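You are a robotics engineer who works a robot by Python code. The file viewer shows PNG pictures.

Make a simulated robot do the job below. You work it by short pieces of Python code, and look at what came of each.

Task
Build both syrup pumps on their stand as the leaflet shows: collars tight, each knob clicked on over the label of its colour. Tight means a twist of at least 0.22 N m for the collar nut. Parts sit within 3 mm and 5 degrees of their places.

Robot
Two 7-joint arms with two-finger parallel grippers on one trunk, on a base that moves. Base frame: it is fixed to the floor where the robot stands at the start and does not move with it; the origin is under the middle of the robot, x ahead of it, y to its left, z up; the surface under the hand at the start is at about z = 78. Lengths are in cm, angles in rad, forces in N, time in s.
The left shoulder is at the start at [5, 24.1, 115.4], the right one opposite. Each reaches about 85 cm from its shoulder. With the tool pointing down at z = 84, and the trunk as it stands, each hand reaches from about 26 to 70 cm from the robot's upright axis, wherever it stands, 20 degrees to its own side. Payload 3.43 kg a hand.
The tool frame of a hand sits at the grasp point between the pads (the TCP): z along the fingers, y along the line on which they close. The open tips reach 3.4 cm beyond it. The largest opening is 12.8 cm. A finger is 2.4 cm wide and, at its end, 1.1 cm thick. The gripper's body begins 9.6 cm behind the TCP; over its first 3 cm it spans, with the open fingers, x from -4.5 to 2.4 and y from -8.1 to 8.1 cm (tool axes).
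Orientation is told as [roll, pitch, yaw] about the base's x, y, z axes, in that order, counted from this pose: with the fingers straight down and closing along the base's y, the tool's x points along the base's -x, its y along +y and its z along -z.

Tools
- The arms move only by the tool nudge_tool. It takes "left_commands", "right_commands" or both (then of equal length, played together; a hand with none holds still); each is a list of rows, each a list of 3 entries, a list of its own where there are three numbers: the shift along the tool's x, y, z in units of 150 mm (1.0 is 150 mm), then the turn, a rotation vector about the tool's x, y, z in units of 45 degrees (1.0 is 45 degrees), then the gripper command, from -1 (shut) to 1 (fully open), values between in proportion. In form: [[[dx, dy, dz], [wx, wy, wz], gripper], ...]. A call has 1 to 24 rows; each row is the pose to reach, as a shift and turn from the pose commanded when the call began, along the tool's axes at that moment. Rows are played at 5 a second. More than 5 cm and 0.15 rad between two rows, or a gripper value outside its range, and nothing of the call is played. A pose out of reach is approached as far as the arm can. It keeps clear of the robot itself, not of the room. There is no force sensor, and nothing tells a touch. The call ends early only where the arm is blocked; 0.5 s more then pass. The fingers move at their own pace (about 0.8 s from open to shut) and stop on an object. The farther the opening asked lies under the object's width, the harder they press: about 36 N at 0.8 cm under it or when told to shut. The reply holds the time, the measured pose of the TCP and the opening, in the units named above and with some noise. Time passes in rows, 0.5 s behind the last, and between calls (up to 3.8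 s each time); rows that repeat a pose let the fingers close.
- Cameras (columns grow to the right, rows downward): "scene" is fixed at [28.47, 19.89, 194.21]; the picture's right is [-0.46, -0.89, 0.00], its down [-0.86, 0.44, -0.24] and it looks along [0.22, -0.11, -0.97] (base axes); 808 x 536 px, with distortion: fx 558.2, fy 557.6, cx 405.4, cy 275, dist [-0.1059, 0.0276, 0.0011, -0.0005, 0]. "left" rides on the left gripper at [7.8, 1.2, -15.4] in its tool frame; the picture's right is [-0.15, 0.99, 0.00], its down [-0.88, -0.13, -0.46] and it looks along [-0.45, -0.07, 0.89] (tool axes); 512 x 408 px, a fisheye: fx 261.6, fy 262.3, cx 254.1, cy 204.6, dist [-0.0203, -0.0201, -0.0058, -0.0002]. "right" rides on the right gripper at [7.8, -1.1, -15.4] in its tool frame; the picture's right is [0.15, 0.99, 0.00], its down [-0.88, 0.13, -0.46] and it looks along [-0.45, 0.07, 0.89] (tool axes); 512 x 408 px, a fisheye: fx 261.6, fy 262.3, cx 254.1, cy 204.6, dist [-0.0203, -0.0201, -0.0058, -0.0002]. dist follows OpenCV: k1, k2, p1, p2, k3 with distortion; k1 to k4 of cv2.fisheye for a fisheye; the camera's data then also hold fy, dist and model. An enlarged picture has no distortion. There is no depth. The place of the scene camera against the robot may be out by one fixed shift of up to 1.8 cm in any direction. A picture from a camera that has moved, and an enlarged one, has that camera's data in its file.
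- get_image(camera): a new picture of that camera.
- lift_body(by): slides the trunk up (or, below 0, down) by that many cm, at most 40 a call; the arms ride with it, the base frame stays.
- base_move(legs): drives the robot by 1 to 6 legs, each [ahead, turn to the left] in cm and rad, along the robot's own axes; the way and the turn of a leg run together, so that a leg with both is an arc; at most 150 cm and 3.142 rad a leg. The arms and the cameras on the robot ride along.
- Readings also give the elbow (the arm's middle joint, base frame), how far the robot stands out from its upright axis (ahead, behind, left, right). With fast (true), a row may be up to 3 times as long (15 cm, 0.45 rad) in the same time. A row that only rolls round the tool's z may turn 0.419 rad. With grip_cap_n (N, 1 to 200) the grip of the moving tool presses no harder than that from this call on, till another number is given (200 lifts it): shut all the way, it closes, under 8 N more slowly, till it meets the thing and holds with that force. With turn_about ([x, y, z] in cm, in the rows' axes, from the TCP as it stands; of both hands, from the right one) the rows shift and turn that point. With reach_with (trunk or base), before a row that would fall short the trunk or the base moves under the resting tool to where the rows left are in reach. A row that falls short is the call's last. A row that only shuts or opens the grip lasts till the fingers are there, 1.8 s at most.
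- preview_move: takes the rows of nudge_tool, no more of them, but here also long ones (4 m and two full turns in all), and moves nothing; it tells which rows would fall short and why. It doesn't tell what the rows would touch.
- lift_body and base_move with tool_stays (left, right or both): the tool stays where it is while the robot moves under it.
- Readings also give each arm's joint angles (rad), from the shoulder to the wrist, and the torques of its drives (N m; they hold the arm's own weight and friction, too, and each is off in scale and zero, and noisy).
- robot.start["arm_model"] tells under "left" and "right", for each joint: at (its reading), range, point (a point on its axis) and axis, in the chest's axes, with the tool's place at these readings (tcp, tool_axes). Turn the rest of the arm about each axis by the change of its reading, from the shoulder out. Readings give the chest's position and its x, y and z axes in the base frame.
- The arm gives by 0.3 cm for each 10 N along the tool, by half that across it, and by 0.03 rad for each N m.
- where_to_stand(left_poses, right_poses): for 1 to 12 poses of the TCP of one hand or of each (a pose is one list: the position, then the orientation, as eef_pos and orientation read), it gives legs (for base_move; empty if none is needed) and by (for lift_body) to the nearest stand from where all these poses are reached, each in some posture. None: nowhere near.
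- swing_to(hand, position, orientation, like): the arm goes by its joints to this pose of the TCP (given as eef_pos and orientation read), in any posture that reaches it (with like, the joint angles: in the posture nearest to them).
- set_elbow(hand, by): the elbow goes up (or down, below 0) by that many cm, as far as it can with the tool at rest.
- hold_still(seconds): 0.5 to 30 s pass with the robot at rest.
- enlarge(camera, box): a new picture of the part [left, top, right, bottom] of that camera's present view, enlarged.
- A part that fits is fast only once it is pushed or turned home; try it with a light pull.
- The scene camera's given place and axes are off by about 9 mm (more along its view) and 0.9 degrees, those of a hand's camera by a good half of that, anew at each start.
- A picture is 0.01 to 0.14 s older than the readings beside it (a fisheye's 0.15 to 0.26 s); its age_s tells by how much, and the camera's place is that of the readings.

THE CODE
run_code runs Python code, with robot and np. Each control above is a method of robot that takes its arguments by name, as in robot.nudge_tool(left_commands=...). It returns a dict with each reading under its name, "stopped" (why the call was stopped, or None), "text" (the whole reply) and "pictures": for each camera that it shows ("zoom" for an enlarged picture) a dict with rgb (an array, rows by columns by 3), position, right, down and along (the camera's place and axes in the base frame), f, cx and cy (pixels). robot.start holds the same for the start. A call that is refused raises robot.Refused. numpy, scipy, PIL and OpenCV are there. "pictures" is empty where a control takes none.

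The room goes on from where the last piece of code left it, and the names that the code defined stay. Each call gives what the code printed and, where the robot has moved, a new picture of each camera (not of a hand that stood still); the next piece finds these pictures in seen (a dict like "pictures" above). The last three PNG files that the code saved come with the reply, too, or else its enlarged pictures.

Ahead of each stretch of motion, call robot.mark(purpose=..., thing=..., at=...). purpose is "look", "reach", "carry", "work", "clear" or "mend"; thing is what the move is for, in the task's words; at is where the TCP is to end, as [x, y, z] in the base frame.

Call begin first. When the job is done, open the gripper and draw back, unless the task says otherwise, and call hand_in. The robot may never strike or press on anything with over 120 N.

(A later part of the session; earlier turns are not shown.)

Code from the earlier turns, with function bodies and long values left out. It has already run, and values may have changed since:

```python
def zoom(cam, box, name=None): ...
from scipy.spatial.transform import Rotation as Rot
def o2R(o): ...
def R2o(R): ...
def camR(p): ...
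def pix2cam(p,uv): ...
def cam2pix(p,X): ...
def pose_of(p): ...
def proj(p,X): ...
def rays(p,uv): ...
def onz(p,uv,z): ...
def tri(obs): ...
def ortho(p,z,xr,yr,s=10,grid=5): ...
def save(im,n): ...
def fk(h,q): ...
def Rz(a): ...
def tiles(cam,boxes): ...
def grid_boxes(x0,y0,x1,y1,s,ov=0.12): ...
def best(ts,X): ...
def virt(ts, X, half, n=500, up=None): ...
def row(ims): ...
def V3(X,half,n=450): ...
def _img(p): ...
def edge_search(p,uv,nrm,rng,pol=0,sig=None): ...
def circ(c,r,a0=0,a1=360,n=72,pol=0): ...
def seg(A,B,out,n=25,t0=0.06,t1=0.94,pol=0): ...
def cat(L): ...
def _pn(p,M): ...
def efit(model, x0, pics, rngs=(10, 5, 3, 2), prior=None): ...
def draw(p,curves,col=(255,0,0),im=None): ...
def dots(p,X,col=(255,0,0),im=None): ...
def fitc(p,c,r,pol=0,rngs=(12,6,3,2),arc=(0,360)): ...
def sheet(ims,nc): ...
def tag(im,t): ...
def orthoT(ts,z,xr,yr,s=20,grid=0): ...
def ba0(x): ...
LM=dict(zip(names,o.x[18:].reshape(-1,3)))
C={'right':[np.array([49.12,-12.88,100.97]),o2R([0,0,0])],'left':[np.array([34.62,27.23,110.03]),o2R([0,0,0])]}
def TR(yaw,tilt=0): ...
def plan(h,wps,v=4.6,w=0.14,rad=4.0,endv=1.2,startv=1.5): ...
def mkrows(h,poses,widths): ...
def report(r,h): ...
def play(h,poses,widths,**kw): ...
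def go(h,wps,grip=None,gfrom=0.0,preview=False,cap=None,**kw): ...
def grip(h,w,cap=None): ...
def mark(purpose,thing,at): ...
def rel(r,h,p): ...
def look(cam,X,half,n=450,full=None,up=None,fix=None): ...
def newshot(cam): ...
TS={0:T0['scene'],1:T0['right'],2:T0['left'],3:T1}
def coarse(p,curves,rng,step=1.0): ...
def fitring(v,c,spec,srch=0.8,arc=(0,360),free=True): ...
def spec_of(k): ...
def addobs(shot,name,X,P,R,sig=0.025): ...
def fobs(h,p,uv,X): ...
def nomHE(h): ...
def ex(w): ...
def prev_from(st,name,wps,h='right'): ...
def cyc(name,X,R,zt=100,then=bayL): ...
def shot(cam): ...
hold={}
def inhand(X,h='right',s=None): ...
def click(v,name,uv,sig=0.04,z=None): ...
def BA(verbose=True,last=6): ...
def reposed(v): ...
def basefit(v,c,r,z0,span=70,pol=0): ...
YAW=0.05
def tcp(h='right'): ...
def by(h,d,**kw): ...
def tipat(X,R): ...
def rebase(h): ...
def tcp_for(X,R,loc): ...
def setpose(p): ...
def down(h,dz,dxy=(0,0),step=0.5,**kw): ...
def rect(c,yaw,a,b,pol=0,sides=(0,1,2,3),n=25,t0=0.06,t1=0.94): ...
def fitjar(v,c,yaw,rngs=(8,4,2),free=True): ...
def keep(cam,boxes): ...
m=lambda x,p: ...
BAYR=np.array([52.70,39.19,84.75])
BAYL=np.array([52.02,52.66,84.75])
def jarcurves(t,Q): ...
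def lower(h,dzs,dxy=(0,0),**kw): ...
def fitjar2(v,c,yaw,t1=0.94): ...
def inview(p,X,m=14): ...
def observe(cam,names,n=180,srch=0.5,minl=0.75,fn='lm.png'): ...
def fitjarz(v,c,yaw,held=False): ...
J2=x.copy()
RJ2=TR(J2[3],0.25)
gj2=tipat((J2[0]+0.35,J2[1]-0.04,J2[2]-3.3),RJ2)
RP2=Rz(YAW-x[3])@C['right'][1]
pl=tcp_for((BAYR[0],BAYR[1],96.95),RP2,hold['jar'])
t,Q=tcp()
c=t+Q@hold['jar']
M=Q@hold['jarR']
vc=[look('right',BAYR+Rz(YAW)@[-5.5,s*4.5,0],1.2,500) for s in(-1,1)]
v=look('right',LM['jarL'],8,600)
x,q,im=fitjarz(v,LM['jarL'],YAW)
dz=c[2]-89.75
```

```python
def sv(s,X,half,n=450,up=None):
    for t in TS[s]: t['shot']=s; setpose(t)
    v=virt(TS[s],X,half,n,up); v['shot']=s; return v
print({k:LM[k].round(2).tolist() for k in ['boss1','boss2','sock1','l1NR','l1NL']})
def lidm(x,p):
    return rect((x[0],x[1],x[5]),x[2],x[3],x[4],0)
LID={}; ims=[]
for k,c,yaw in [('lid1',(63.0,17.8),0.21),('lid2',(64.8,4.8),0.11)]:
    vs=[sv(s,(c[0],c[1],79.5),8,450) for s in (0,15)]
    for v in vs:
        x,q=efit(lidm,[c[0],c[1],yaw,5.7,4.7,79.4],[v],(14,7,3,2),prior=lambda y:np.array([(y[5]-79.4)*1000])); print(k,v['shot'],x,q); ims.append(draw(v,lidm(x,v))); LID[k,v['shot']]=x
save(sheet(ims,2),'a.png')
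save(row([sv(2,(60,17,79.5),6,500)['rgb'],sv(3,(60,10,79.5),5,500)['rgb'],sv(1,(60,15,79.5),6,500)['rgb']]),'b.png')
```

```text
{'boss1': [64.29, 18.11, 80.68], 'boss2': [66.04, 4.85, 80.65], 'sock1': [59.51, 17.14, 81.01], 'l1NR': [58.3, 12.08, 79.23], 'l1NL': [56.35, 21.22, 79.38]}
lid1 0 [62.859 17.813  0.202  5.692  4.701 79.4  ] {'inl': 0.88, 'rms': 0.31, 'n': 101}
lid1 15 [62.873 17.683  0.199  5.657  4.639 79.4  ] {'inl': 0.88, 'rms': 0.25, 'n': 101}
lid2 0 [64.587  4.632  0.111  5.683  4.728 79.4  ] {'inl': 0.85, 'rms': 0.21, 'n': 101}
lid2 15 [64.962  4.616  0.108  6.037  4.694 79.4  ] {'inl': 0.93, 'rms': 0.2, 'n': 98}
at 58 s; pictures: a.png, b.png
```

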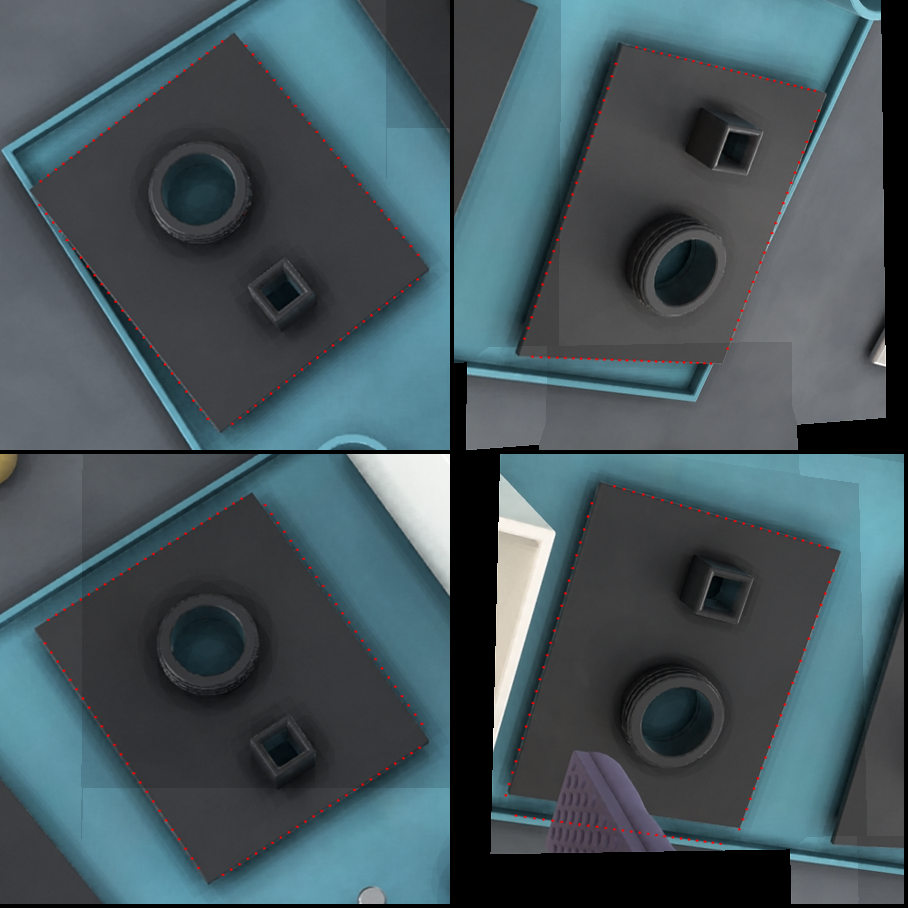

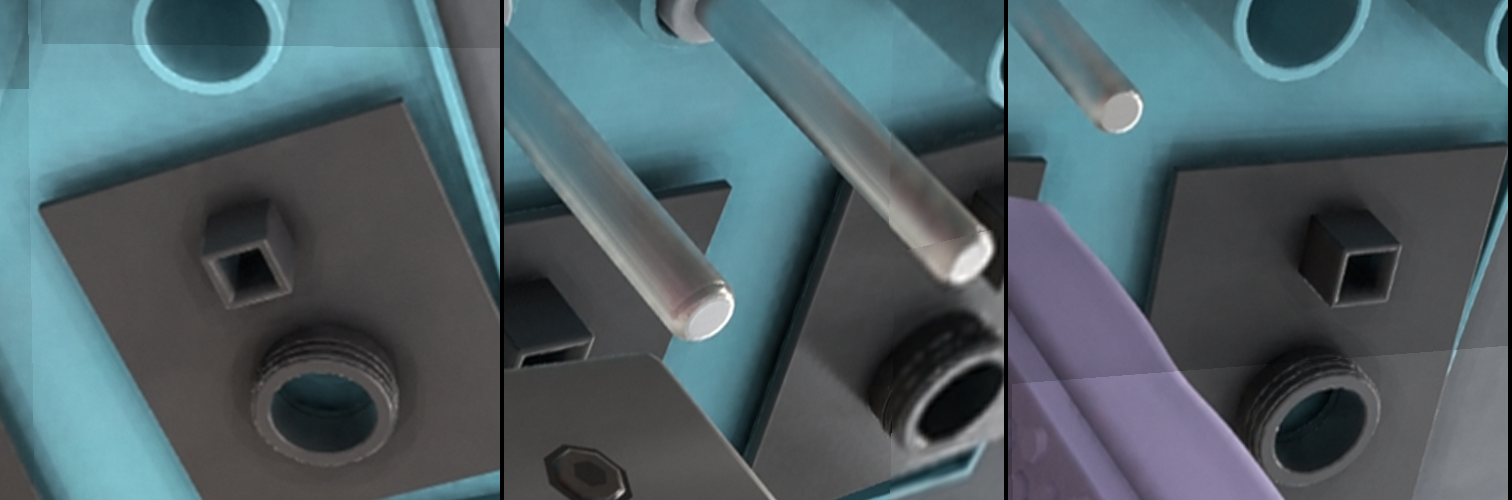

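```python
RL1=TR(0.201); gl=np.array([LM['boss1'][0],LM['boss1'][1],82.92])
mark('clear','jar',C['right'][0]+[0,0,7])
grip('right',10.8)
mark('reach','lid',gl)
p=C['right'][0]
go('right',[(p+[0,0,8],None),(gl+[0,2,14],RL1),(gl+[0,0,2.5],RL1)],grip=5.4,gfrom=1.1,rad=4)
shot('right'); observe('right',['boss1','boss2','h1','h2','cup3','barB'],fn='a.png'); BA(last=1); print(LM['boss1'])
v=look('right',(62.9,17.8,79.3),8,600); x,q=efit(lidm,[62.86,17.8,0.2,5.7,4.7,79.3],[v],(10,5,3,2),prior=lambda y:np.array([(y[5]-79.3)*1000])); print(x,q); save(draw(v,lidm(x,v)),'b.png')
```

```text
t 58.6 right [52.21 39.11 89.55] err [-0.05  0.08 -0.11] [-0.006 -0.004  0.001] w 10.75 stop None 
  q [1.485, 0.335, -1.588, 1.834, 1.234, -1.607, 1.789] tau [12.04, 0.41, 7.95, 1.52, -0.51, -0.01, 0.03] elb [52.32, 9.5, 113.28] chest z 115.86
t 61.4 right [64.41 18.14 85.45] err [0.12 0.03 0.03] [-0.004  0.002  0.005] w 5.35 stop None 
  q [1.382, 0.894, -1.515, 1.637, 1.445, -1.491, 0.883] tau [10.77, 0.16, 7.9, 1.67, -0.09, -0.03, 0.09] elb [48.47, -7.61, 111.97] chest z 115.68
HE l [ 0.416 -0.19  -0.315 -0.003  0.005  0.002] r [ 0.954 -0.148 -0.414 -0.002 -0.001 -0.   ] sd [0.047 0.021 0.088] fing [1.166 3.401 0.053]
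off {('left', 1): [0.053, -0.024, 0.001, -0.0], ('right', 1): [-0.014, 0.036, -0.001, -0.0]}
  22 right true-read [-0.07  -0.027 -0.094 -0.    -0.     0.001] true-cmd [ 0.05 -0.   -0.06]
worst [(13, 'oRFR', 0.09), (6, 'oRFR', 0.08), (5, 'barB', 0.04), (15, 'boss2', 0.04), (6, 'oRNL', 0.07), (0, 'boss2', 0.03)] median 0.017
[64.288 18.127 80.706]
[62.903 17.825  0.202  5.691  4.714 79.3  ] {'inl': 0.9, 'rms': 0.24, 'n': 94}
at 61 s; pictures: scene, right, a.png, b.png
```

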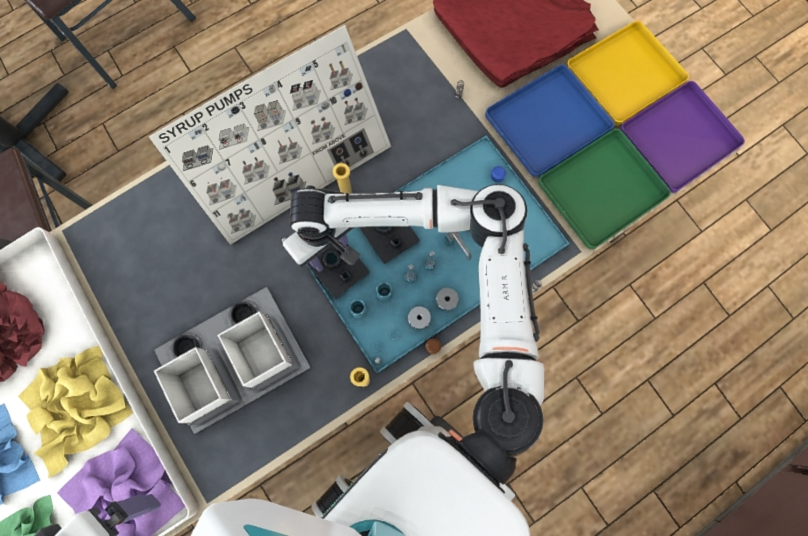

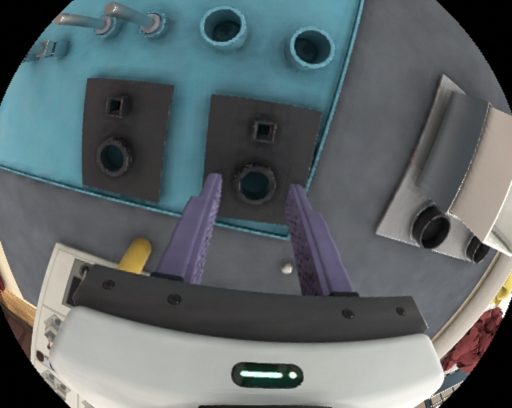

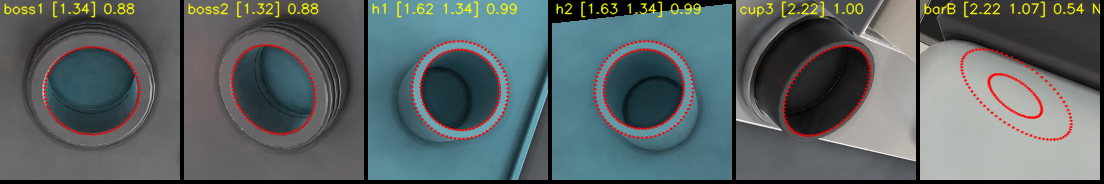

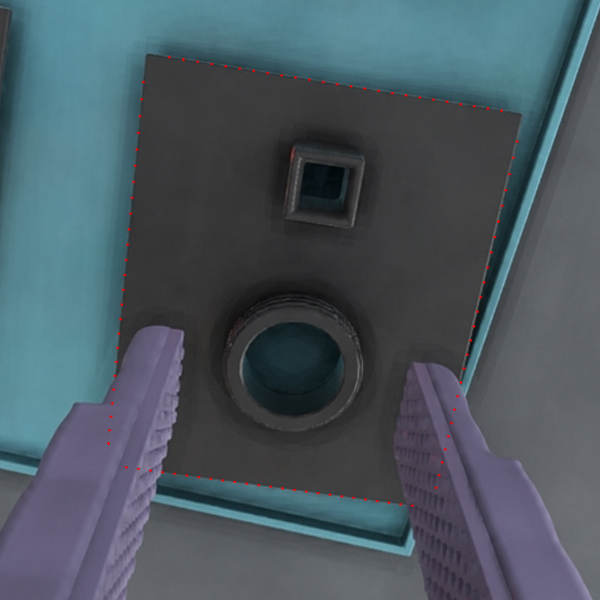

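```python
shot('scene'); ims=[]; JARS={}
for k,c in [('L',BAYL),('R',BAYR)]:
    v=look('scene',(c[0],c[1],90.05),8,450)
    m=lambda x,p:rect((x[0],x[1],90.05),x[2],x[3],x[4],1)
    x,q=efit(m,[c[0],c[1],YAW,5.18,4.2],[v],(6,3,2)); print(k,x,q); ims.append(draw(v,m(x,v))); JARS[k]=x
save(row(ims),'a.png')
sL1=keep('right',[[20,0,175,60],[95,85,140,130],[240,110,290,150],[270,252,305,285],[115,230,165,280]])
go('right',[(gl+[-0.05,0,0.03],RL1)])
grip('right',0,cap=30)
shot('right')
def lidm2(x,p): return rect(x[:3],x[3],5.69,4.71,0,(2,))+rect(x[:3],x[3],5.69,4.71,0,(1,),t0=0.55,t1=0.95)+rect(x[:3],x[3],5.69,4.71,0,(3,),t0=0.05,t1=0.45)+rect(x[:3],x[3],5.69,4.71,0,(0,),t0=0.35,t1=0.65)
v=look('right',(62.9,17.8,79.3),8,700); x,q=efit(lidm2,[62.9,17.82,79.3,0.2],[v],(10,5,3,2)); print(x,q); save(draw(v,lidm2(x,v)),'b.png')
hold['lid']=inhand(x[:3]); hold['lidR']=tcp()[1].T@Rz(x[3]); print(hold['lid'])
```

```text
L [52.065 52.712  0.05   5.202  4.212] {'inl': 1.0, 'rms': 0.1, 'n': 100}
R [52.706 39.151  0.051  5.201  4.212] {'inl': 1.0, 'rms': 0.12, 'n': 100}
t 62.2 right [64.26 18.13 83.12] err [0.02 0.02 0.17] [-0.004  0.002  0.005] w 5.35 stop None 
  q [1.337, 0.881, -1.527, 1.62, 1.415, -1.447, 0.88] tau [10.67, 0.9, 7.8, 1.47, -0.03, 0.15, 0.08] elb [48.7, -7.19, 110.7] chest z 115.68
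t 63.6 right [64.26 18.15 83.13] err [0.02 0.04 0.18] [-0.001 -0.     0.007] w 3.39 stop None 
  q [1.337, 0.885, -1.525, 1.621, 1.415, -1.443, 0.88] tau [10.29, 1.17, 7.61, 1.11, 0.03, 0.02, 0.01] elb [48.76, -7.18, 110.99] chest z 115.68
[62.935 17.829 79.325  0.205] {'inl': 1.0, 'rms': 0.16, 'n': 100}
[ 1.34  -0.012  3.661]
at 64 s; pictures: scene, right, a.png, b.png
```

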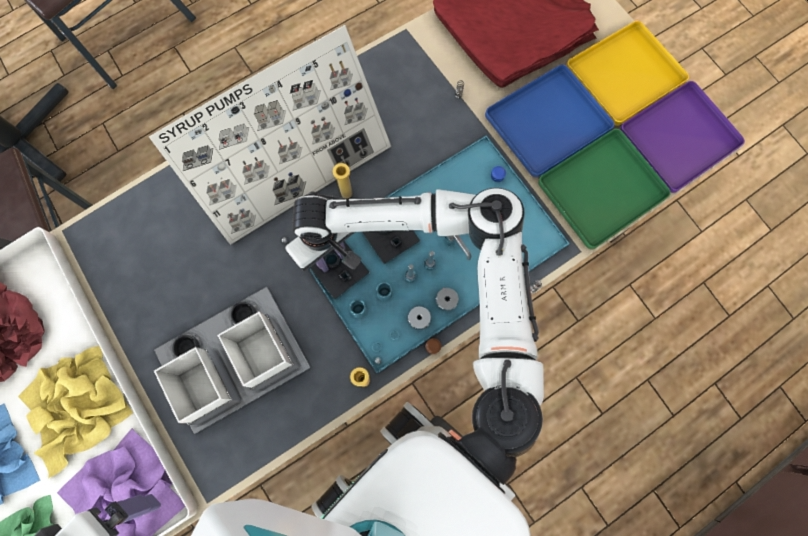

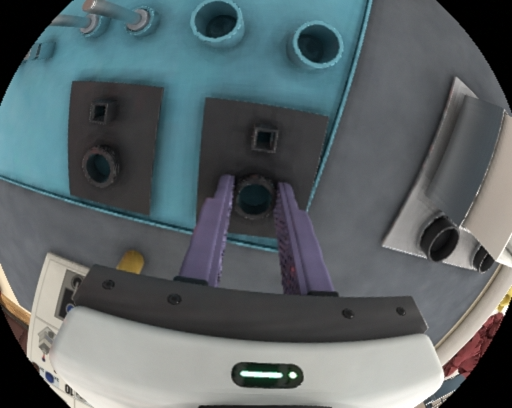

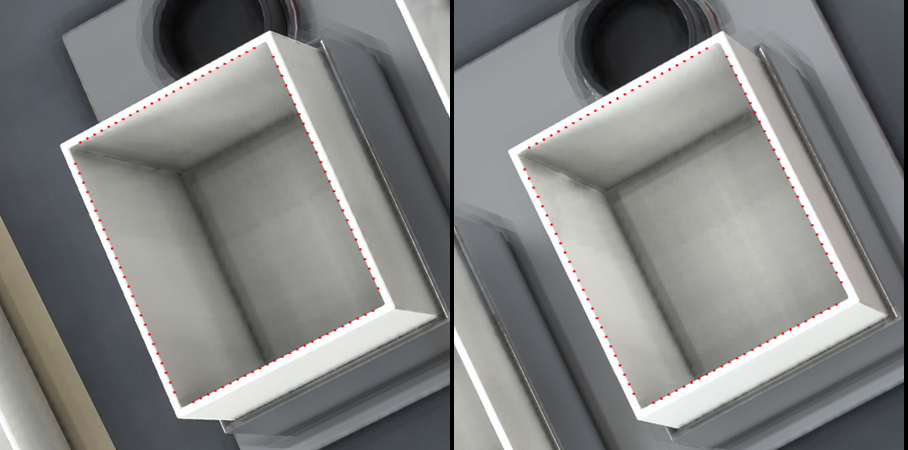

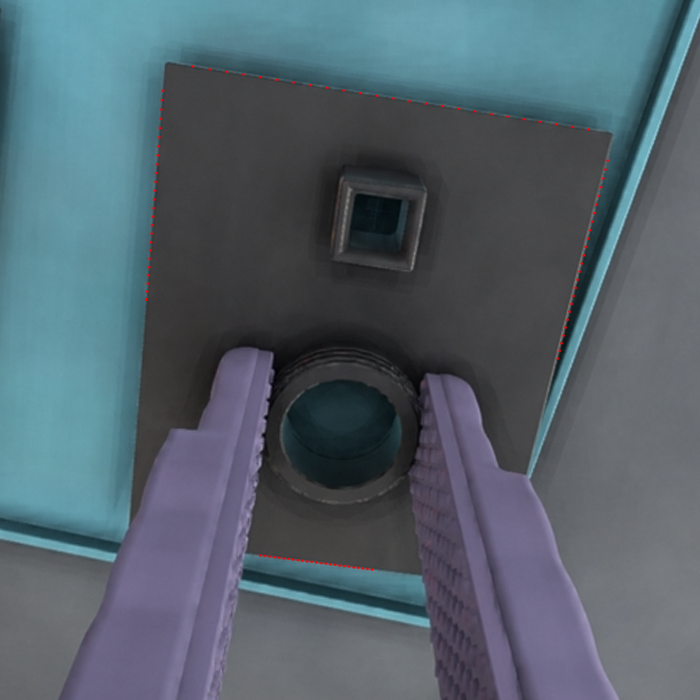

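```python
RLp=Rz(np.pi+JARS['L'][2]-x[3])@C['right'][1]
pl=tcp_for((JARS['L'][0],JARS['L'][1],91.5),RLp,hold['lid'])
wps=[(gl+[0,0,5],RL1),((63,20,97.5),TR(0.8)),((56,38,98),TR(2.1)),(pl+[0,0,2.6],RLp),(pl,RLp)]
go('right',wps,preview=True,w=0.148)
print(robot.preview_move(right_commands=mkrows('right',[(np.array(p),R,0) for p,R in wps],[0]*5))['text'])
```

```text
24 rows every row is in reach
every row is in reach
at 64 s; pictures: scene
```

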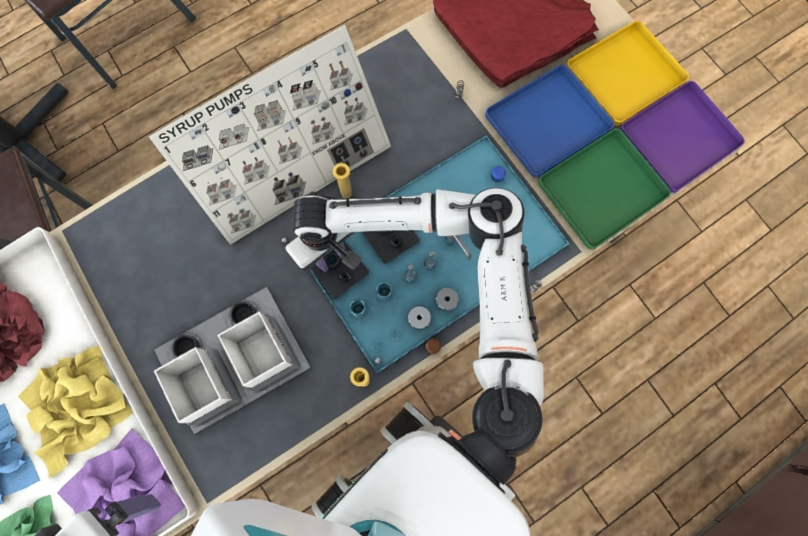

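```python
mark('carry','lid',pl-[0,0,1.1])
go('right',wps,w=0.146)
shot('right')
LM['cup4']=np.array([61.43,53.18,80.65])
v=look('scene',LM['cup4'],4,200) if False else None
ims=observe('right',['cup3','cup4','h1','barA'],fn='a.png')
v=look('right',(JARS['R'][0],JARS['R'][1],90.05),8,500)
m=lambda x,p:rect((x[0],x[1],90.05),x[2],x[3],x[4],1)
xx,q=efit(m,[*JARS['R']],[v],(10,6,3,2)); print(xx,q,JARS['R']); 
v2=look('right',(52.9,52.7,91.5),8.5,700); t,Q=tcp(); c=t+Q@hold['lid']; print(c)
xl,q=efit(lidm2,[*c,np.pi+0.05],[v2],(10,5,3,2)); print(xl,q,inhand(xl[:3]),hold['lid'])
save(row([draw(v,m(xx,v)),draw(v2,rect((JARS['L'][0],JARS['L'][1],90.05),0.05,5.48,4.48),(0,255,0),draw(v2,lidm2(xl,v2)))]),'b.png')
```

```text
t 68.9 right [50.69 52.79 95.14] err [-0.04  0.15 -0.02] [-0.003  0.001  0.003] w 3.39 stop None 
  q [1.571, -0.12, -1.473, 1.105, 1.527, -1.662, -1.625] tau [13.28, 0.64, 7.49, 1.34, -0.24, 0.14, 0.02] elb [48.43, 22.9, 116.36] chest z 115.9
[52.648 39.379  0.049  5.196  3.944] {'inl': 0.9, 'rms': 0.28, 'n': 91} [52.706 39.151  0.051  5.201  4.212]
[52.054 52.735 91.494]
[52.071 52.698 91.513  3.186] {'inl': 0.91, 'rms': 0.3, 'n': 98} [1.356 0.025 3.643] [ 1.34  -0.012  3.661]
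at 69 s; pictures: scene, right, a.png, b.png
```

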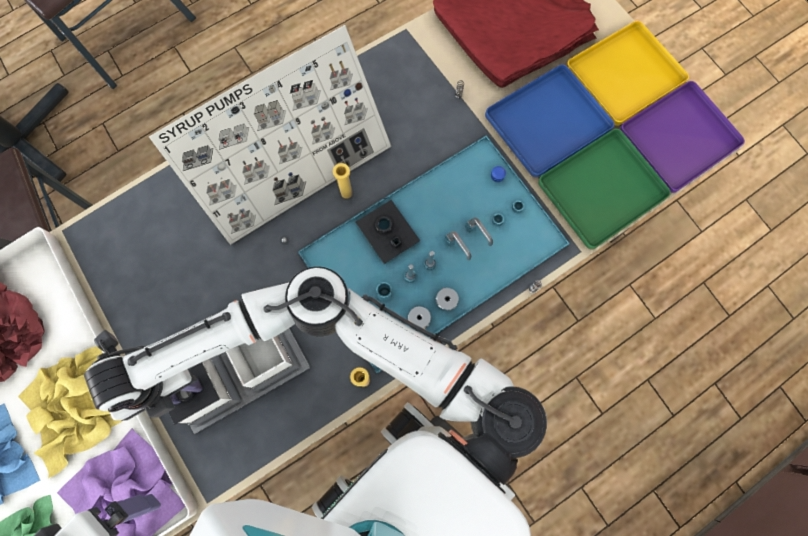

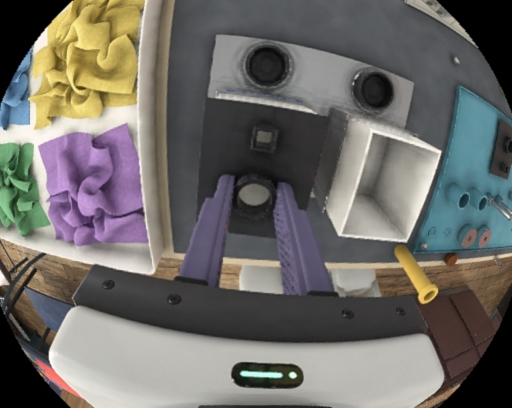

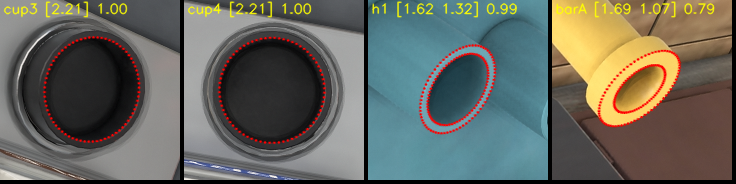

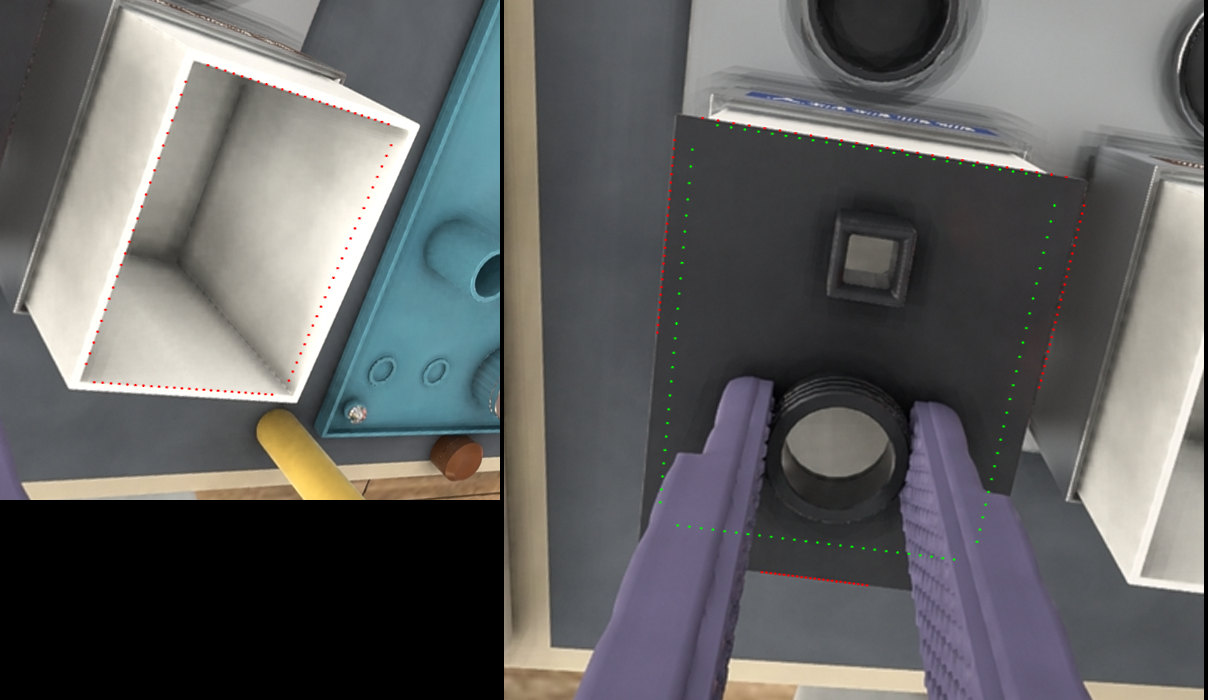

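```python
va_=[look('right',(57.9,53,81.5),4.5,500),look('right',(58.6,39.5,81.5),4.5,500)]
save(row([w['rgb'] for w in va_]),'a.png')
BA(last=1)
reposed(v); reposed(v2)
m=lambda x,p:rect((x[0],x[1],90.05),x[2],5.2,4.21,1,(0,1,2))
xx,q=efit(m,JARS['R'][:3],[v],(5,3,2)); print('jar R',xx,q,JARS['R'])
xl,q=efit(lidm2,xl,[v2],(10,5,3,2)); print('lid',xl,q,'jar L',JARS['L'])
print(LM['cup3'],LM['cup4'])
vc=[look('right',np.array([JARS['L'][0],JARS['L'][1],88])+Rz(YAW)@[5.5,s*4.5,0],1.5,400) for s in(1,-1)]
K=[seg(np.array([JARS['L'][0],JARS['L'][1],90.05])+Rz(YAW)@[5.48,s*4.48,0],np.array([JARS['L'][0],JARS['L'][1],84.7])+Rz(YAW)@[5.48,s*4.48,0],(1,0,0),30,0,1) for s in(1,-1)]
save(row([draw(w,K+rect((JARS['L'][0],JARS['L'][1],84.75),YAW,5.48,4.48,n=100,t0=0,t1=1)) for w in vc]),'b.png')
```

```text
HE l [ 0.439 -0.181 -0.279 -0.005  0.004  0.002] r [ 0.982 -0.15  -0.386 -0.004 -0.002 -0.   ] sd [0.038 0.02  0.063] fing [1.166 3.401 0.049]
off {('left', 1): [0.039, -0.013, -0.016, -0.0], ('right', 1): [-0.012, 0.041, 0.007, -0.0]}
  25 right true-read [ 0.02  -0.094  0.03  -0.     0.001  0.001] true-cmd [-0.02  0.06  0.01]
worst [(5, 'barB', 0.04), (13, 'oRFR', 0.08), (6, 'oRFR', 0.07), (15, 'boss2', 0.04), (6, 'oRNL', 0.07), (13, 'cup3', 0.03)] median 0.016
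jar R [52.653 39.142  0.051] {'inl': 1.0, 'rms': 0.23, 'n': 75} [52.706 39.151  0.051  5.201  4.212]
lid [52.054 52.721 91.53   3.188] {'inl': 0.82, 'rms': 0.25, 'n': 97} jar L [52.065 52.712  0.05   5.202  4.212]
[62.165 39.706 80.726] [61.43 53.18 80.65]
at 69 s; pictures: a.png, b.png
```

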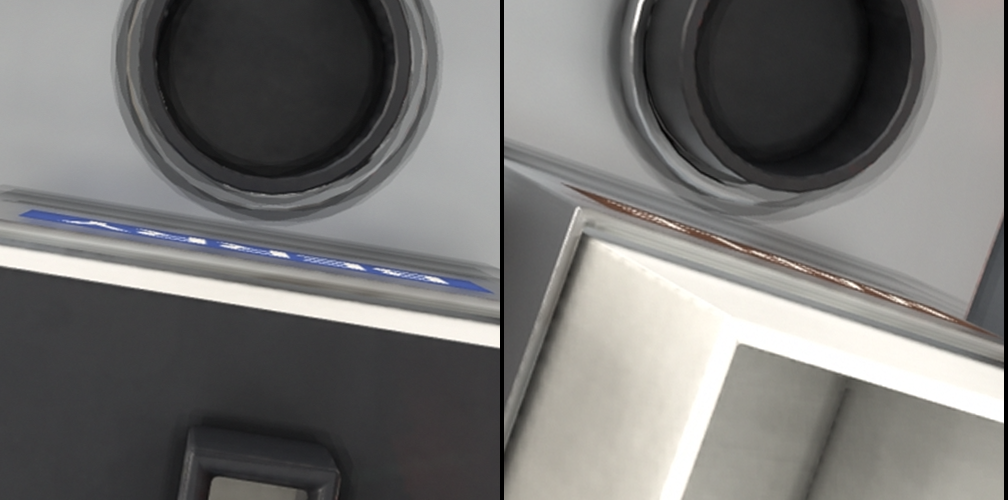

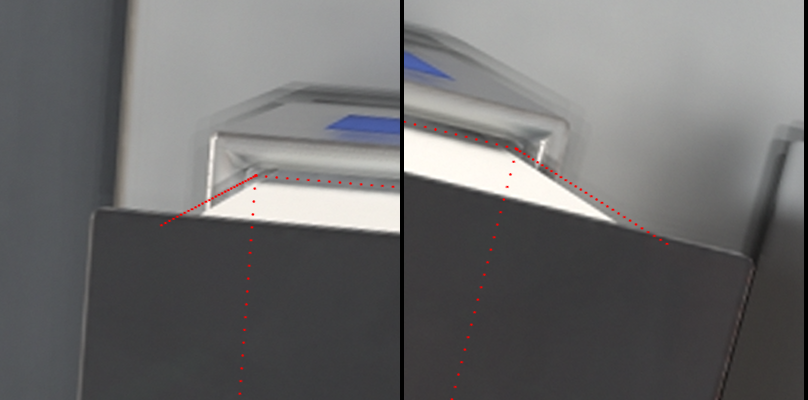

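```python
lower('right',[0.35,0.7,1.0,1.25],(-0.03,0.0))
shot('right'); observe('right',['cup3','cup4','h1'],fn=None); BA(last=1)
t,Q=tcp(); c=t+Q@hold['lid']
v2=look('right',(52.9,52.7,90.3),8.5,700); xl,q=efit(lidm2,[*c,np.pi+0.05],[v2],(10,5,3,2)); print(xl,q,inhand(xl[:3]))
shot('left'); vl=look('left',(52,52.7,90),8,700)
save(row([draw(v2,lidm2(xl,v2)),draw(vl,rect(xl[:3],xl[3],5.69,4.71))]),'a.png')
```

```text
t 70.0 right [50.47 52.71 94.07] err [-0.23  0.07  0.16] [-0.001  0.001  0.003] w 3.39 stop None 
  q [1.552, -0.117, -1.482, 1.112, 1.511, -1.646, -1.621] tau [11.98, -0.34, 5.82, 0.77, -0.19, 0.1, 0.04] elb [48.4, 22.75, 115.41] chest z 115.91
HE l [ 0.44  -0.184 -0.281 -0.004  0.004  0.002] r [ 0.983 -0.157 -0.383 -0.004 -0.001 -0.001] sd [0.036 0.019 0.058] fing [1.166 3.4   0.048]
off {('left', 1): [0.031, -0.015, -0.014, -0.0], ('right', 1): [-0.027, 0.042, 0.02, 0.0]}
  26 right true-read [ 0.169 -0.027 -0.092 -0.001  0.     0.   ] true-cmd [-0.06  0.04  0.07]
worst [(5, 'barB', 0.04), (13, 'oRFR', 0.08), (15, 'boss2', 0.04), (6, 'oRFR', 0.07), (13, 'cup3', 0.04), (6, 'oRNL', 0.07)] median 0.016
[51.983 52.715 90.334  3.187] {'inl': 0.82, 'rms': 0.22, 'n': 100} [1.348 0.027 3.642]
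at 70 s; pictures: scene, right, a.png
```

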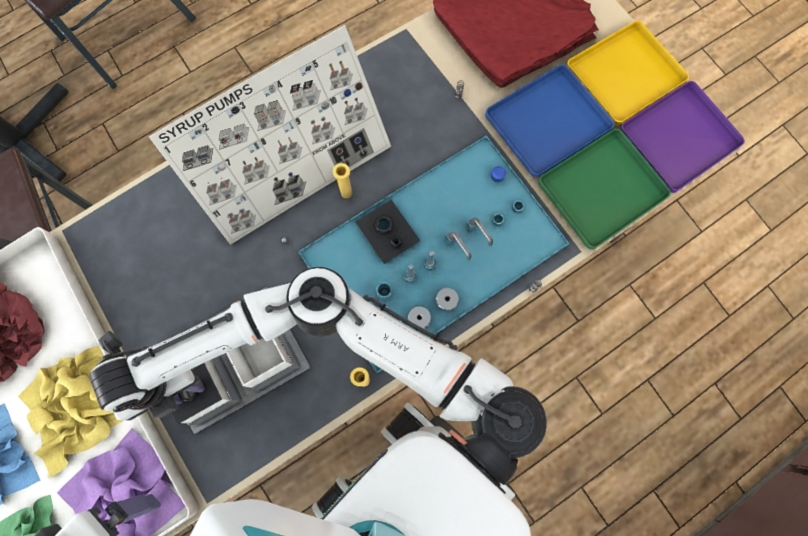

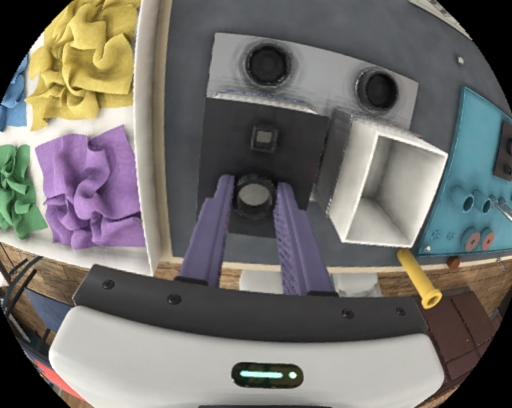

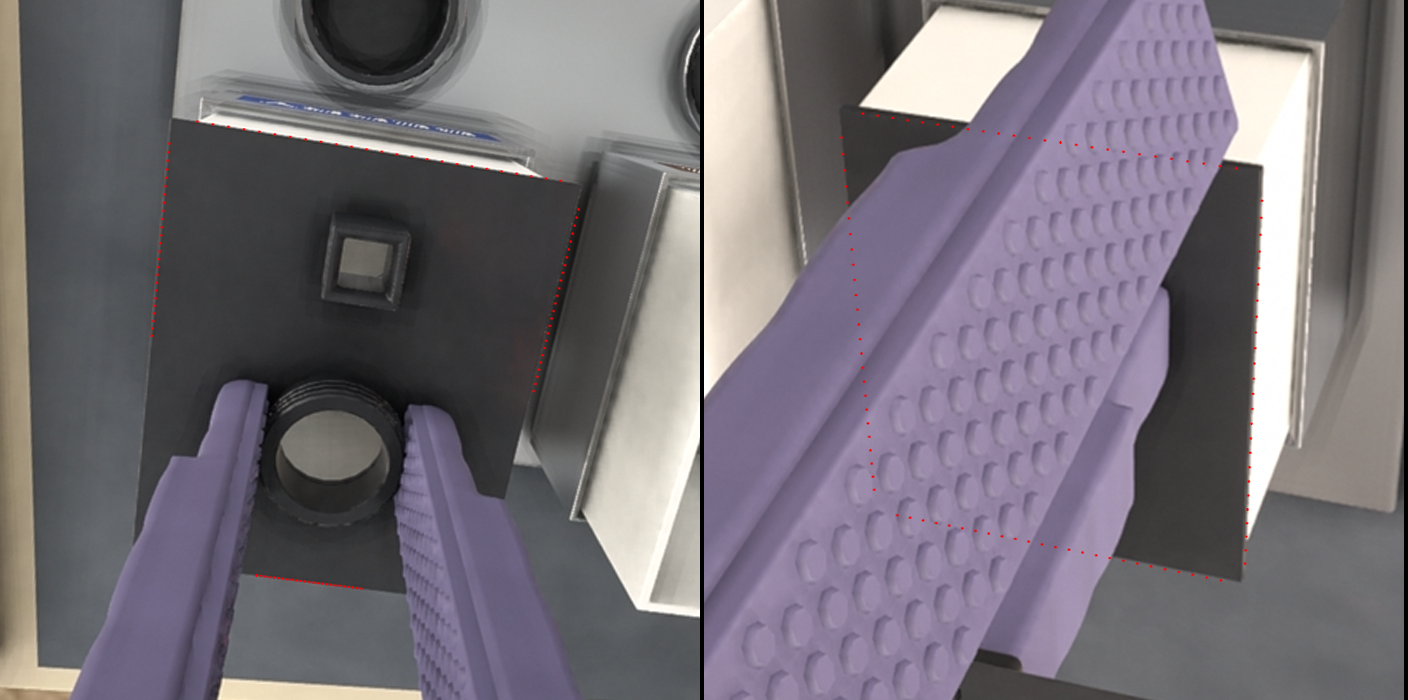

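```python
RL2=TR(np.pi+0.11); gl=np.array([LM['boss2'][0],LM['boss2'][1],82.92])
mark('clear','lid',C['right'][0]+[0,0,4])
grip('right',5.4)
mark('reach','lid',gl)
p=C['right'][0]
go('right',[(p+[0,0,5],None),((60,24,98.5),RL2),(gl+[0,0,9],RL2),(gl+[0,0,2.5],RL2)],rad=4)
shot('right'); observe('right',['boss2','h1','h2','col1','col2','sh1'],fn='a.png'); BA(last=1); print(LM['boss2'])
v=look('right',(64.6,4.65,79.3),8,600); x,q=efit(lidm,[64.6,4.65,0.11,5.7,4.7,79.3],[v],(10,5,3,2),prior=lambda y:np.array([(y[5]-79.3)*1000])); print(x,q); save(draw(v,lidm(x,v)),'b.png')
```

```text
t 70.8 right [50.47 52.69 94.05] err [-0.23  0.05  0.14] [ 0.001 -0.001  0.003] w 5.43 stop None 
  q [1.55, -0.115, -1.482, 1.115, 1.511, -1.646, -1.62] tau [11.67, -0.18, 5.83, 1.07, -0.11, 0.24, 0.0] elb [48.43, 22.83, 115.42] chest z 115.9
t 74.5 right [66.06  4.99 85.54] err [0.   0.12 0.12] [-0.002 -0.004 -0.   ] w 5.41 stop None 
  q [1.318, 1.182, -1.459, 1.623, 1.464, -1.452, -2.466] tau [9.1, 2.34, 7.94, 1.32, -0.19, 0.15, 0.05] elb [43.46, -14.68, 112.97] chest z 116.01
HE l [ 0.465 -0.184 -0.316 -0.005  0.005  0.002] r [ 1.016 -0.162 -0.424 -0.004 -0.001 -0.   ] sd [0.033 0.019 0.053] fing [1.169 3.401 0.061]
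off {('left', 1): [0.029, -0.019, -0.007, -0.0], ('right', 1): [-0.025, 0.049, 0.029, 0.0]}
  28 right true-read [ 0.016 -0.044 -0.081 -0.     0.    -0.   ] true-cmd [0.02 0.08 0.04]
worst [(5, 'barB', 0.04), (13, 'oRFR', 0.08), (13, 'cup3', 0.04), (0, 'boss2', 0.04), (6, 'oRFR', 0.07), (6, 'oRNL', 0.07)] median 0.016
[66.026  4.868 80.754]
[64.613  4.664  0.108  5.705  4.7   79.3  ] {'inl': 0.88, 'rms': 0.24, 'n': 92}
at 74 s; pictures: scene, right, a.png, b.png
```

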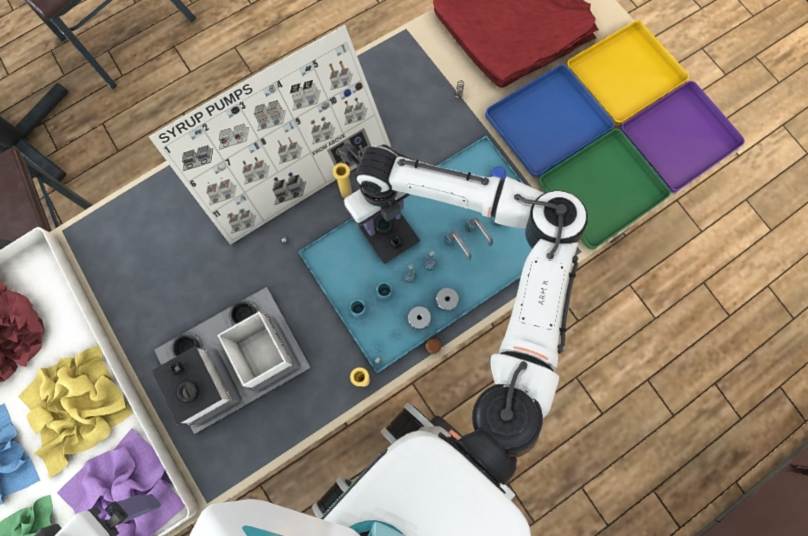

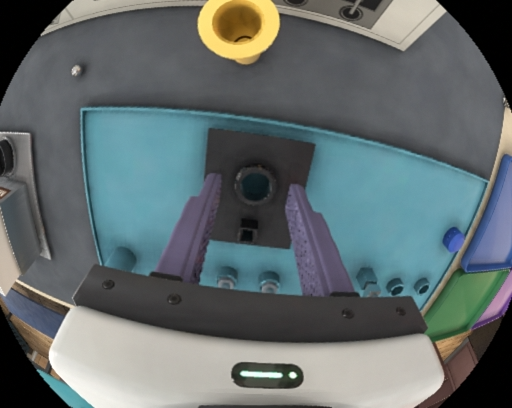

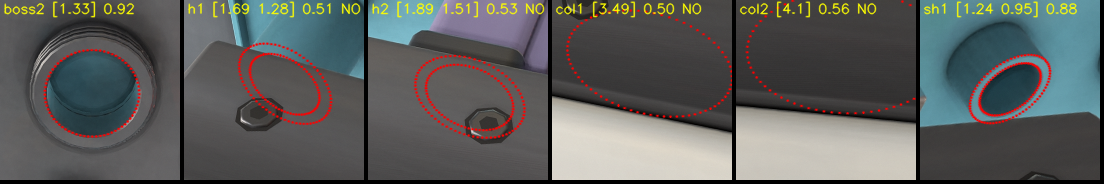

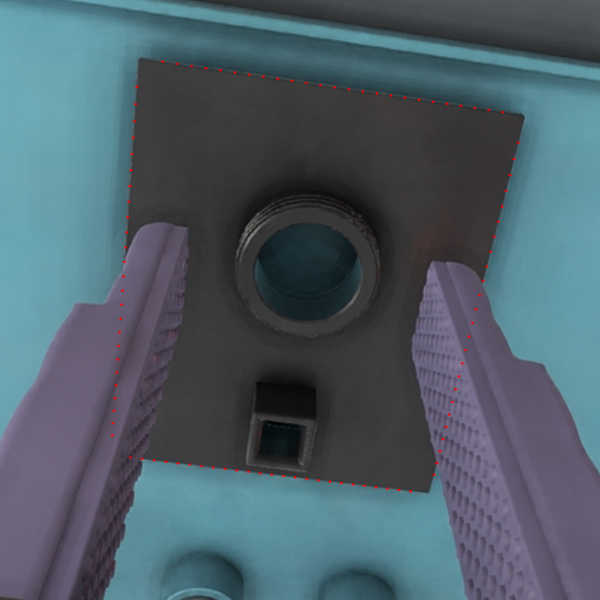

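```python
observe('right',['barB'],n=400,fn=None)
vb=look('right',LM['barB'],2.2,600); x,q,im=fitring(vb,LM['barB'],[(1.7,-1),(1.07,1),(0.93,1)],0.3); print(x,q)
LM['ballB']=np.array([73.4,26.0,78.6])
def fitball(v,c,r=0.63):
    P=pose_of(v)[0]
    def m(x,p):
        c_=np.array([x[0],x[1],c[2]]); z=(c_-P)/np.linalg.norm(c_-P); a=np.cross(z,[1,0,0]); a/=np.linalg.norm(a); b=np.cross(z,a)
        t=np.linspace(0,2*np.pi,60,endpoint=False)[:,None]; e=np.cos(t)*a+np.sin(t)*b
        return [(c_+x[2]*e,-np.sin(t)*a+np.cos(t)*b,e,np.zeros(60))]
    sc=v['f']/np.linalg.norm(np.array(c)-P); o=coarse(v,m([c[0],c[1],r],v),0.8*sc,3); c2=onz(v,proj(v,c)+o,c[2])[0]
    x,q=efit(m,[c2[0],c2[1],r],[v],(8,4,2)); return x,q,draw(v,m(x,v))
ims=[vb['rgb']]
for w in [look('right',LM['ballB'],1.6,300),sv(sL1,LM['ballB'],1.6,300),sv(0,LM['ballB'],1.6,300)]:
    xb,q,im=fitball(w,LM['ballB']); print(xb,q); ims.append(im); addobs(w['shot'],'ballB',[xb[0],xb[1],78.6],w['P'],w['R']@w['Rrel'].T,0.04)
save(row(ims),'a.png')
go('right',[(np.array([66.02,4.80,82.92]),RL2)])
grip('right',0,cap=30)
shot('right')
def lidm3(x,p): return rect(x[:3],x[3],5.69,4.71,0,(0,))+rect(x[:3],x[3],5.69,4.71,0,(1,),t0=0.05,t1=0.35)+rect(x[:3],x[3],5.69,4.71,0,(3,),t0=0.65,t1=0.95)+rect(x[:3],x[3],5.69,4.71,0,(2,),t0=0.36,t1=0.64)
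v=look('right',(64.6,4.65,79.3),8,700); x,q=efit(lidm3,[64.6,4.66,79.3,0.108],[v],(10,5,3,2)); print(x,q); save(draw(v,lidm3(x,v)),'b.png')
hold['lid']=inhand(x[:3]); hold['lidR']=tcp()[1].T@Rz(x[3]); print(hold['lid'])
```

```text
[77.018  8.511  1.707  1.056  0.939] {'inl': 0.44, 'rms': 0.48, 'n': 183}
[73.453 25.259  0.642] {'inl': 0.58, 'rms': 0.51, 'n': 59}
[73.322 25.349  0.658] {'inl': 0.72, 'rms': 0.48, 'n': 60}
[73.338 25.371  0.626] {'inl': 0.45, 'rms': 0.49, 'n': 58}
t 75.3 right [66.06  4.86 82.95] err [0.04 0.06 0.03] [-0.002 -0.004 -0.   ] w 5.41 stop None 
  q [1.269, 1.169, -1.471, 1.602, 1.443, -1.395, -2.471] tau [8.74, 1.55, 7.92, 1.17, -0.16, 0.2, 0.04] elb [43.52, -14.16, 112.0] chest z 116.01
t 76.7 right [66.06  4.87 82.96] err [0.04 0.07 0.04] [ 0.    -0.004 -0.   ] w 3.37 stop None 
  q [1.271, 1.171, -1.471, 1.602, 1.443, -1.395, -2.471] tau [9.38, 2.63, 8.04, 1.15, -0.05, 0.14, -0.02] elb [43.52, -14.16, 112.0] chest z 116.0
[64.588  4.657 79.222  0.114] {'inl': 0.75, 'rms': 0.24, 'n': 100}
[-1.464 -0.001  3.7  ]
at 77 s; pictures: scene, right, a.png, b.png
```

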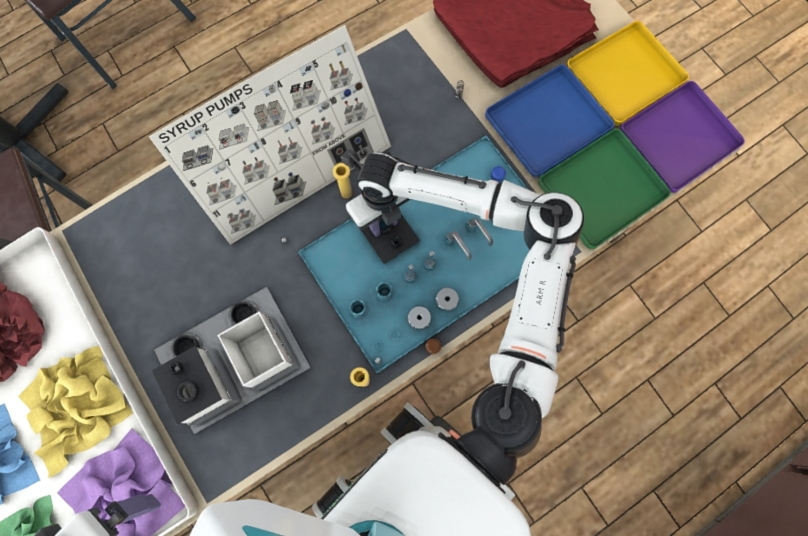

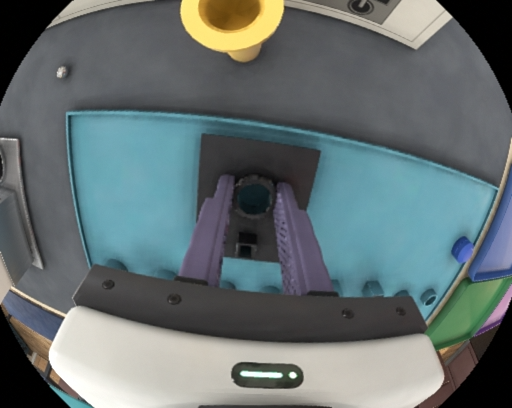

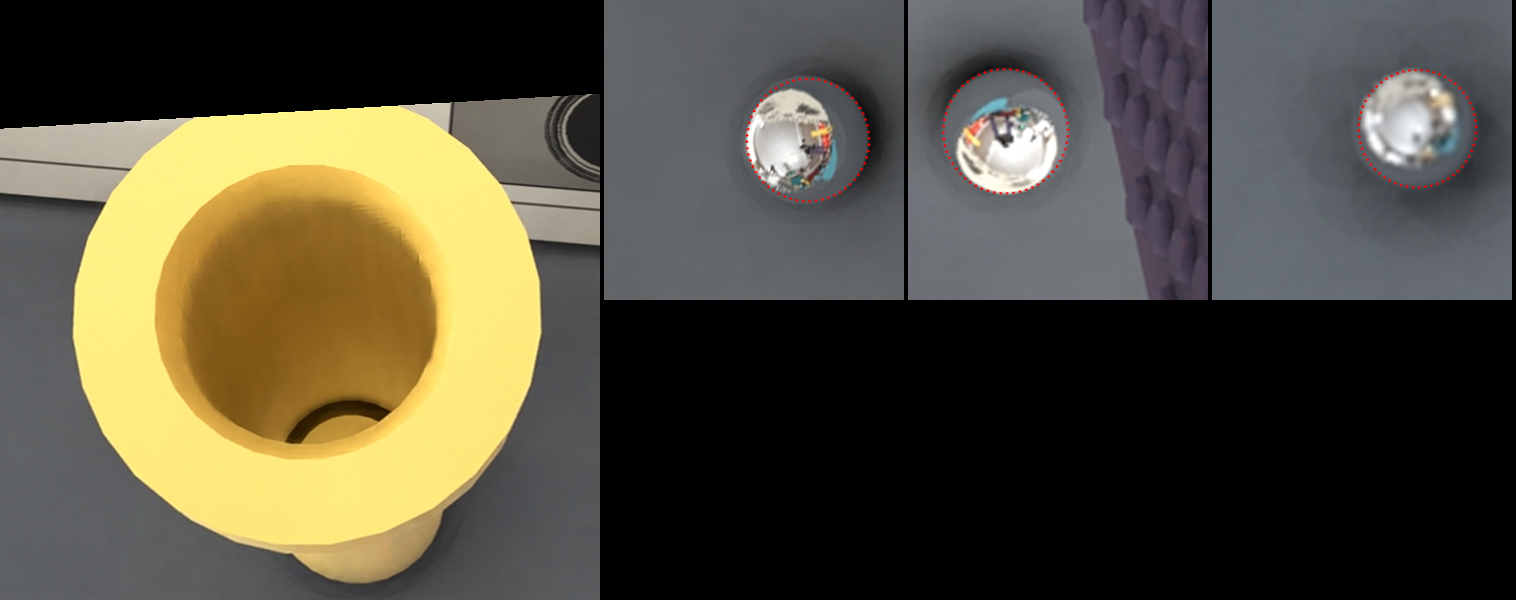

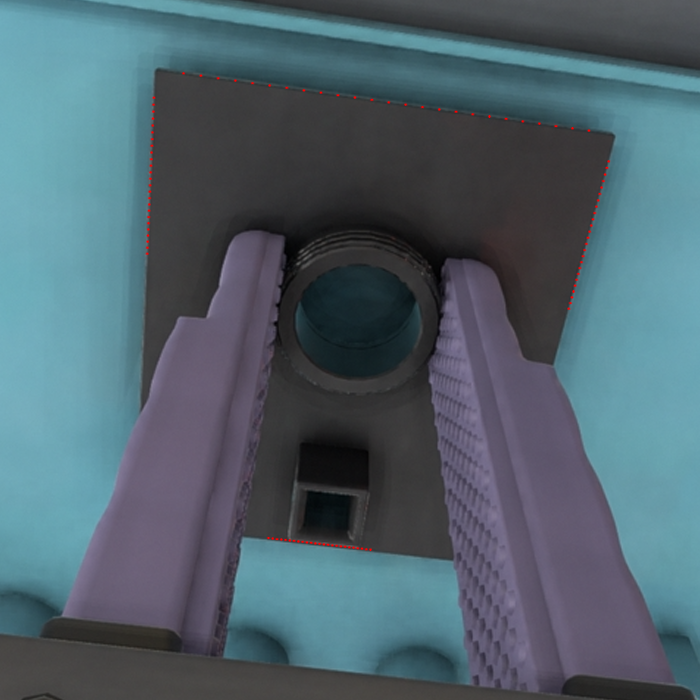

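```python
def mkrows(h,poses,widths):
    p0,R=C[h]; out=[]; pv=np.zeros(3)
    for (p,Q,_),g in zip(poses,widths):
        rv=Rot.from_matrix(R.T@Q).as_rotvec(); a=np.linalg.norm(rv)
        if a>2.5:
            alt=rv*(1-2*np.pi/a)
            if np.linalg.norm(alt-pv)<np.linalg.norm(rv-pv): rv=alt
        pv=rv; out.append([(R.T@(p-p0)/15).tolist(),(rv/(np.pi/4)).tolist(),float(np.clip(g/6.4-1,-1,1))])
    return out
RLp=Rz(np.pi+JARS['R'][2]-x[3])@C['right'][1]
pl=tcp_for((52.68,39.15,91.5),RLp,hold['lid'])
p=C['right'][0]
wps=[(p+[0,0,3],TR(np.pi+0.08)),((65,6,97.5),TR(2.6)),((58,22,98),TR(1.4)),(pl+[0,0,2.4],RLp),(pl,RLp)]
print(len(plan('right',wps,w=0.149)))
mark('carry','lid',pl-[0,0,1.1])
go('right',wps,w=0.149)
shot('right'); LM['boss3']=np.array([50.57,52.64,91.77])
ims=observe('right',['h1','h2','barA','barB','boss3'],fn='a.png'); observe('scene',['boss3','cup4'],fn=None) if shot('scene') else 0
BA(last=1)
t,Q=tcp(); c=t+Q@hold['lid']; print(c)
v2=look('right',(52,39.2,91.5),8.5,700); xl,q=efit(lidm3,[*c,np.pi+0.05],[v2],(10,5,3,2)); print(xl,q,inhand(xl[:3]),hold['lid'])
J=np.array([JARS['R'][0],JARS['R'][1],0])
K=[seg(J+Rz(YAW)@[-5.46,s*4.48,90.05],J+Rz(YAW)@[-5.46,s*4.48,84.7],(1,0,0),30,0,1) for s in(1,-1)]
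vc=[look('right',J+Rz(YAW)@[-5.5,s*4.5,88],1.5,350) for s in(-1,1)]
save(row([draw(v2,lidm3(xl,v2))]+[draw(w,K+rect(J+[0,0,84.75],YAW,5.46,4.48,n=100,t0=0,t1=1)) for w in vc]),'b.png')
```

```text
24
t 81.9 right [51.26 39.19 95.08] err [ 0.04  0.11 -0.12] [-0.006 -0.002  0.004] w 3.37 stop None 
  q [1.562, 0.342, -1.47, 1.684, 1.573, -1.674, 1.634] tau [13.26, -0.04, 8.42, 1.16, -0.16, 0.15, -0.06] elb [52.76, 9.22, 115.56] chest z 115.77
HE l [ 0.479 -0.184 -0.326 -0.005  0.005  0.002] r [ 1.031 -0.162 -0.438 -0.005 -0.001 -0.   ] sd [0.029 0.018 0.052] fing [1.17  3.4   0.065]
off {('left', 1): [0.021, -0.011, -0.009, -0.0], ('right', 1): [-0.016, 0.053, 0.023, 0.0]}
  30 right true-read [-0.024 -0.089  0.134 -0.     0.    -0.   ] true-cmd [0.02 0.02 0.01]
worst [(5, 'barB', 0.04), (13, 'oRFR', 0.08), (13, 'cup3', 0.04), (6, 'oRFR', 0.08), (0, 'boss2', 0.04), (6, 'oRNL', 0.07)] median 0.016
[52.705 39.151 91.516]
[52.611 39.162 91.742  3.197] {'inl': 1.0, 'rms': 0.36, 'n': 100} [-1.371  0.012  3.474] [-1.464 -0.001  3.7  ]
at 82 s; pictures: scene, right, a.png, b.png
```

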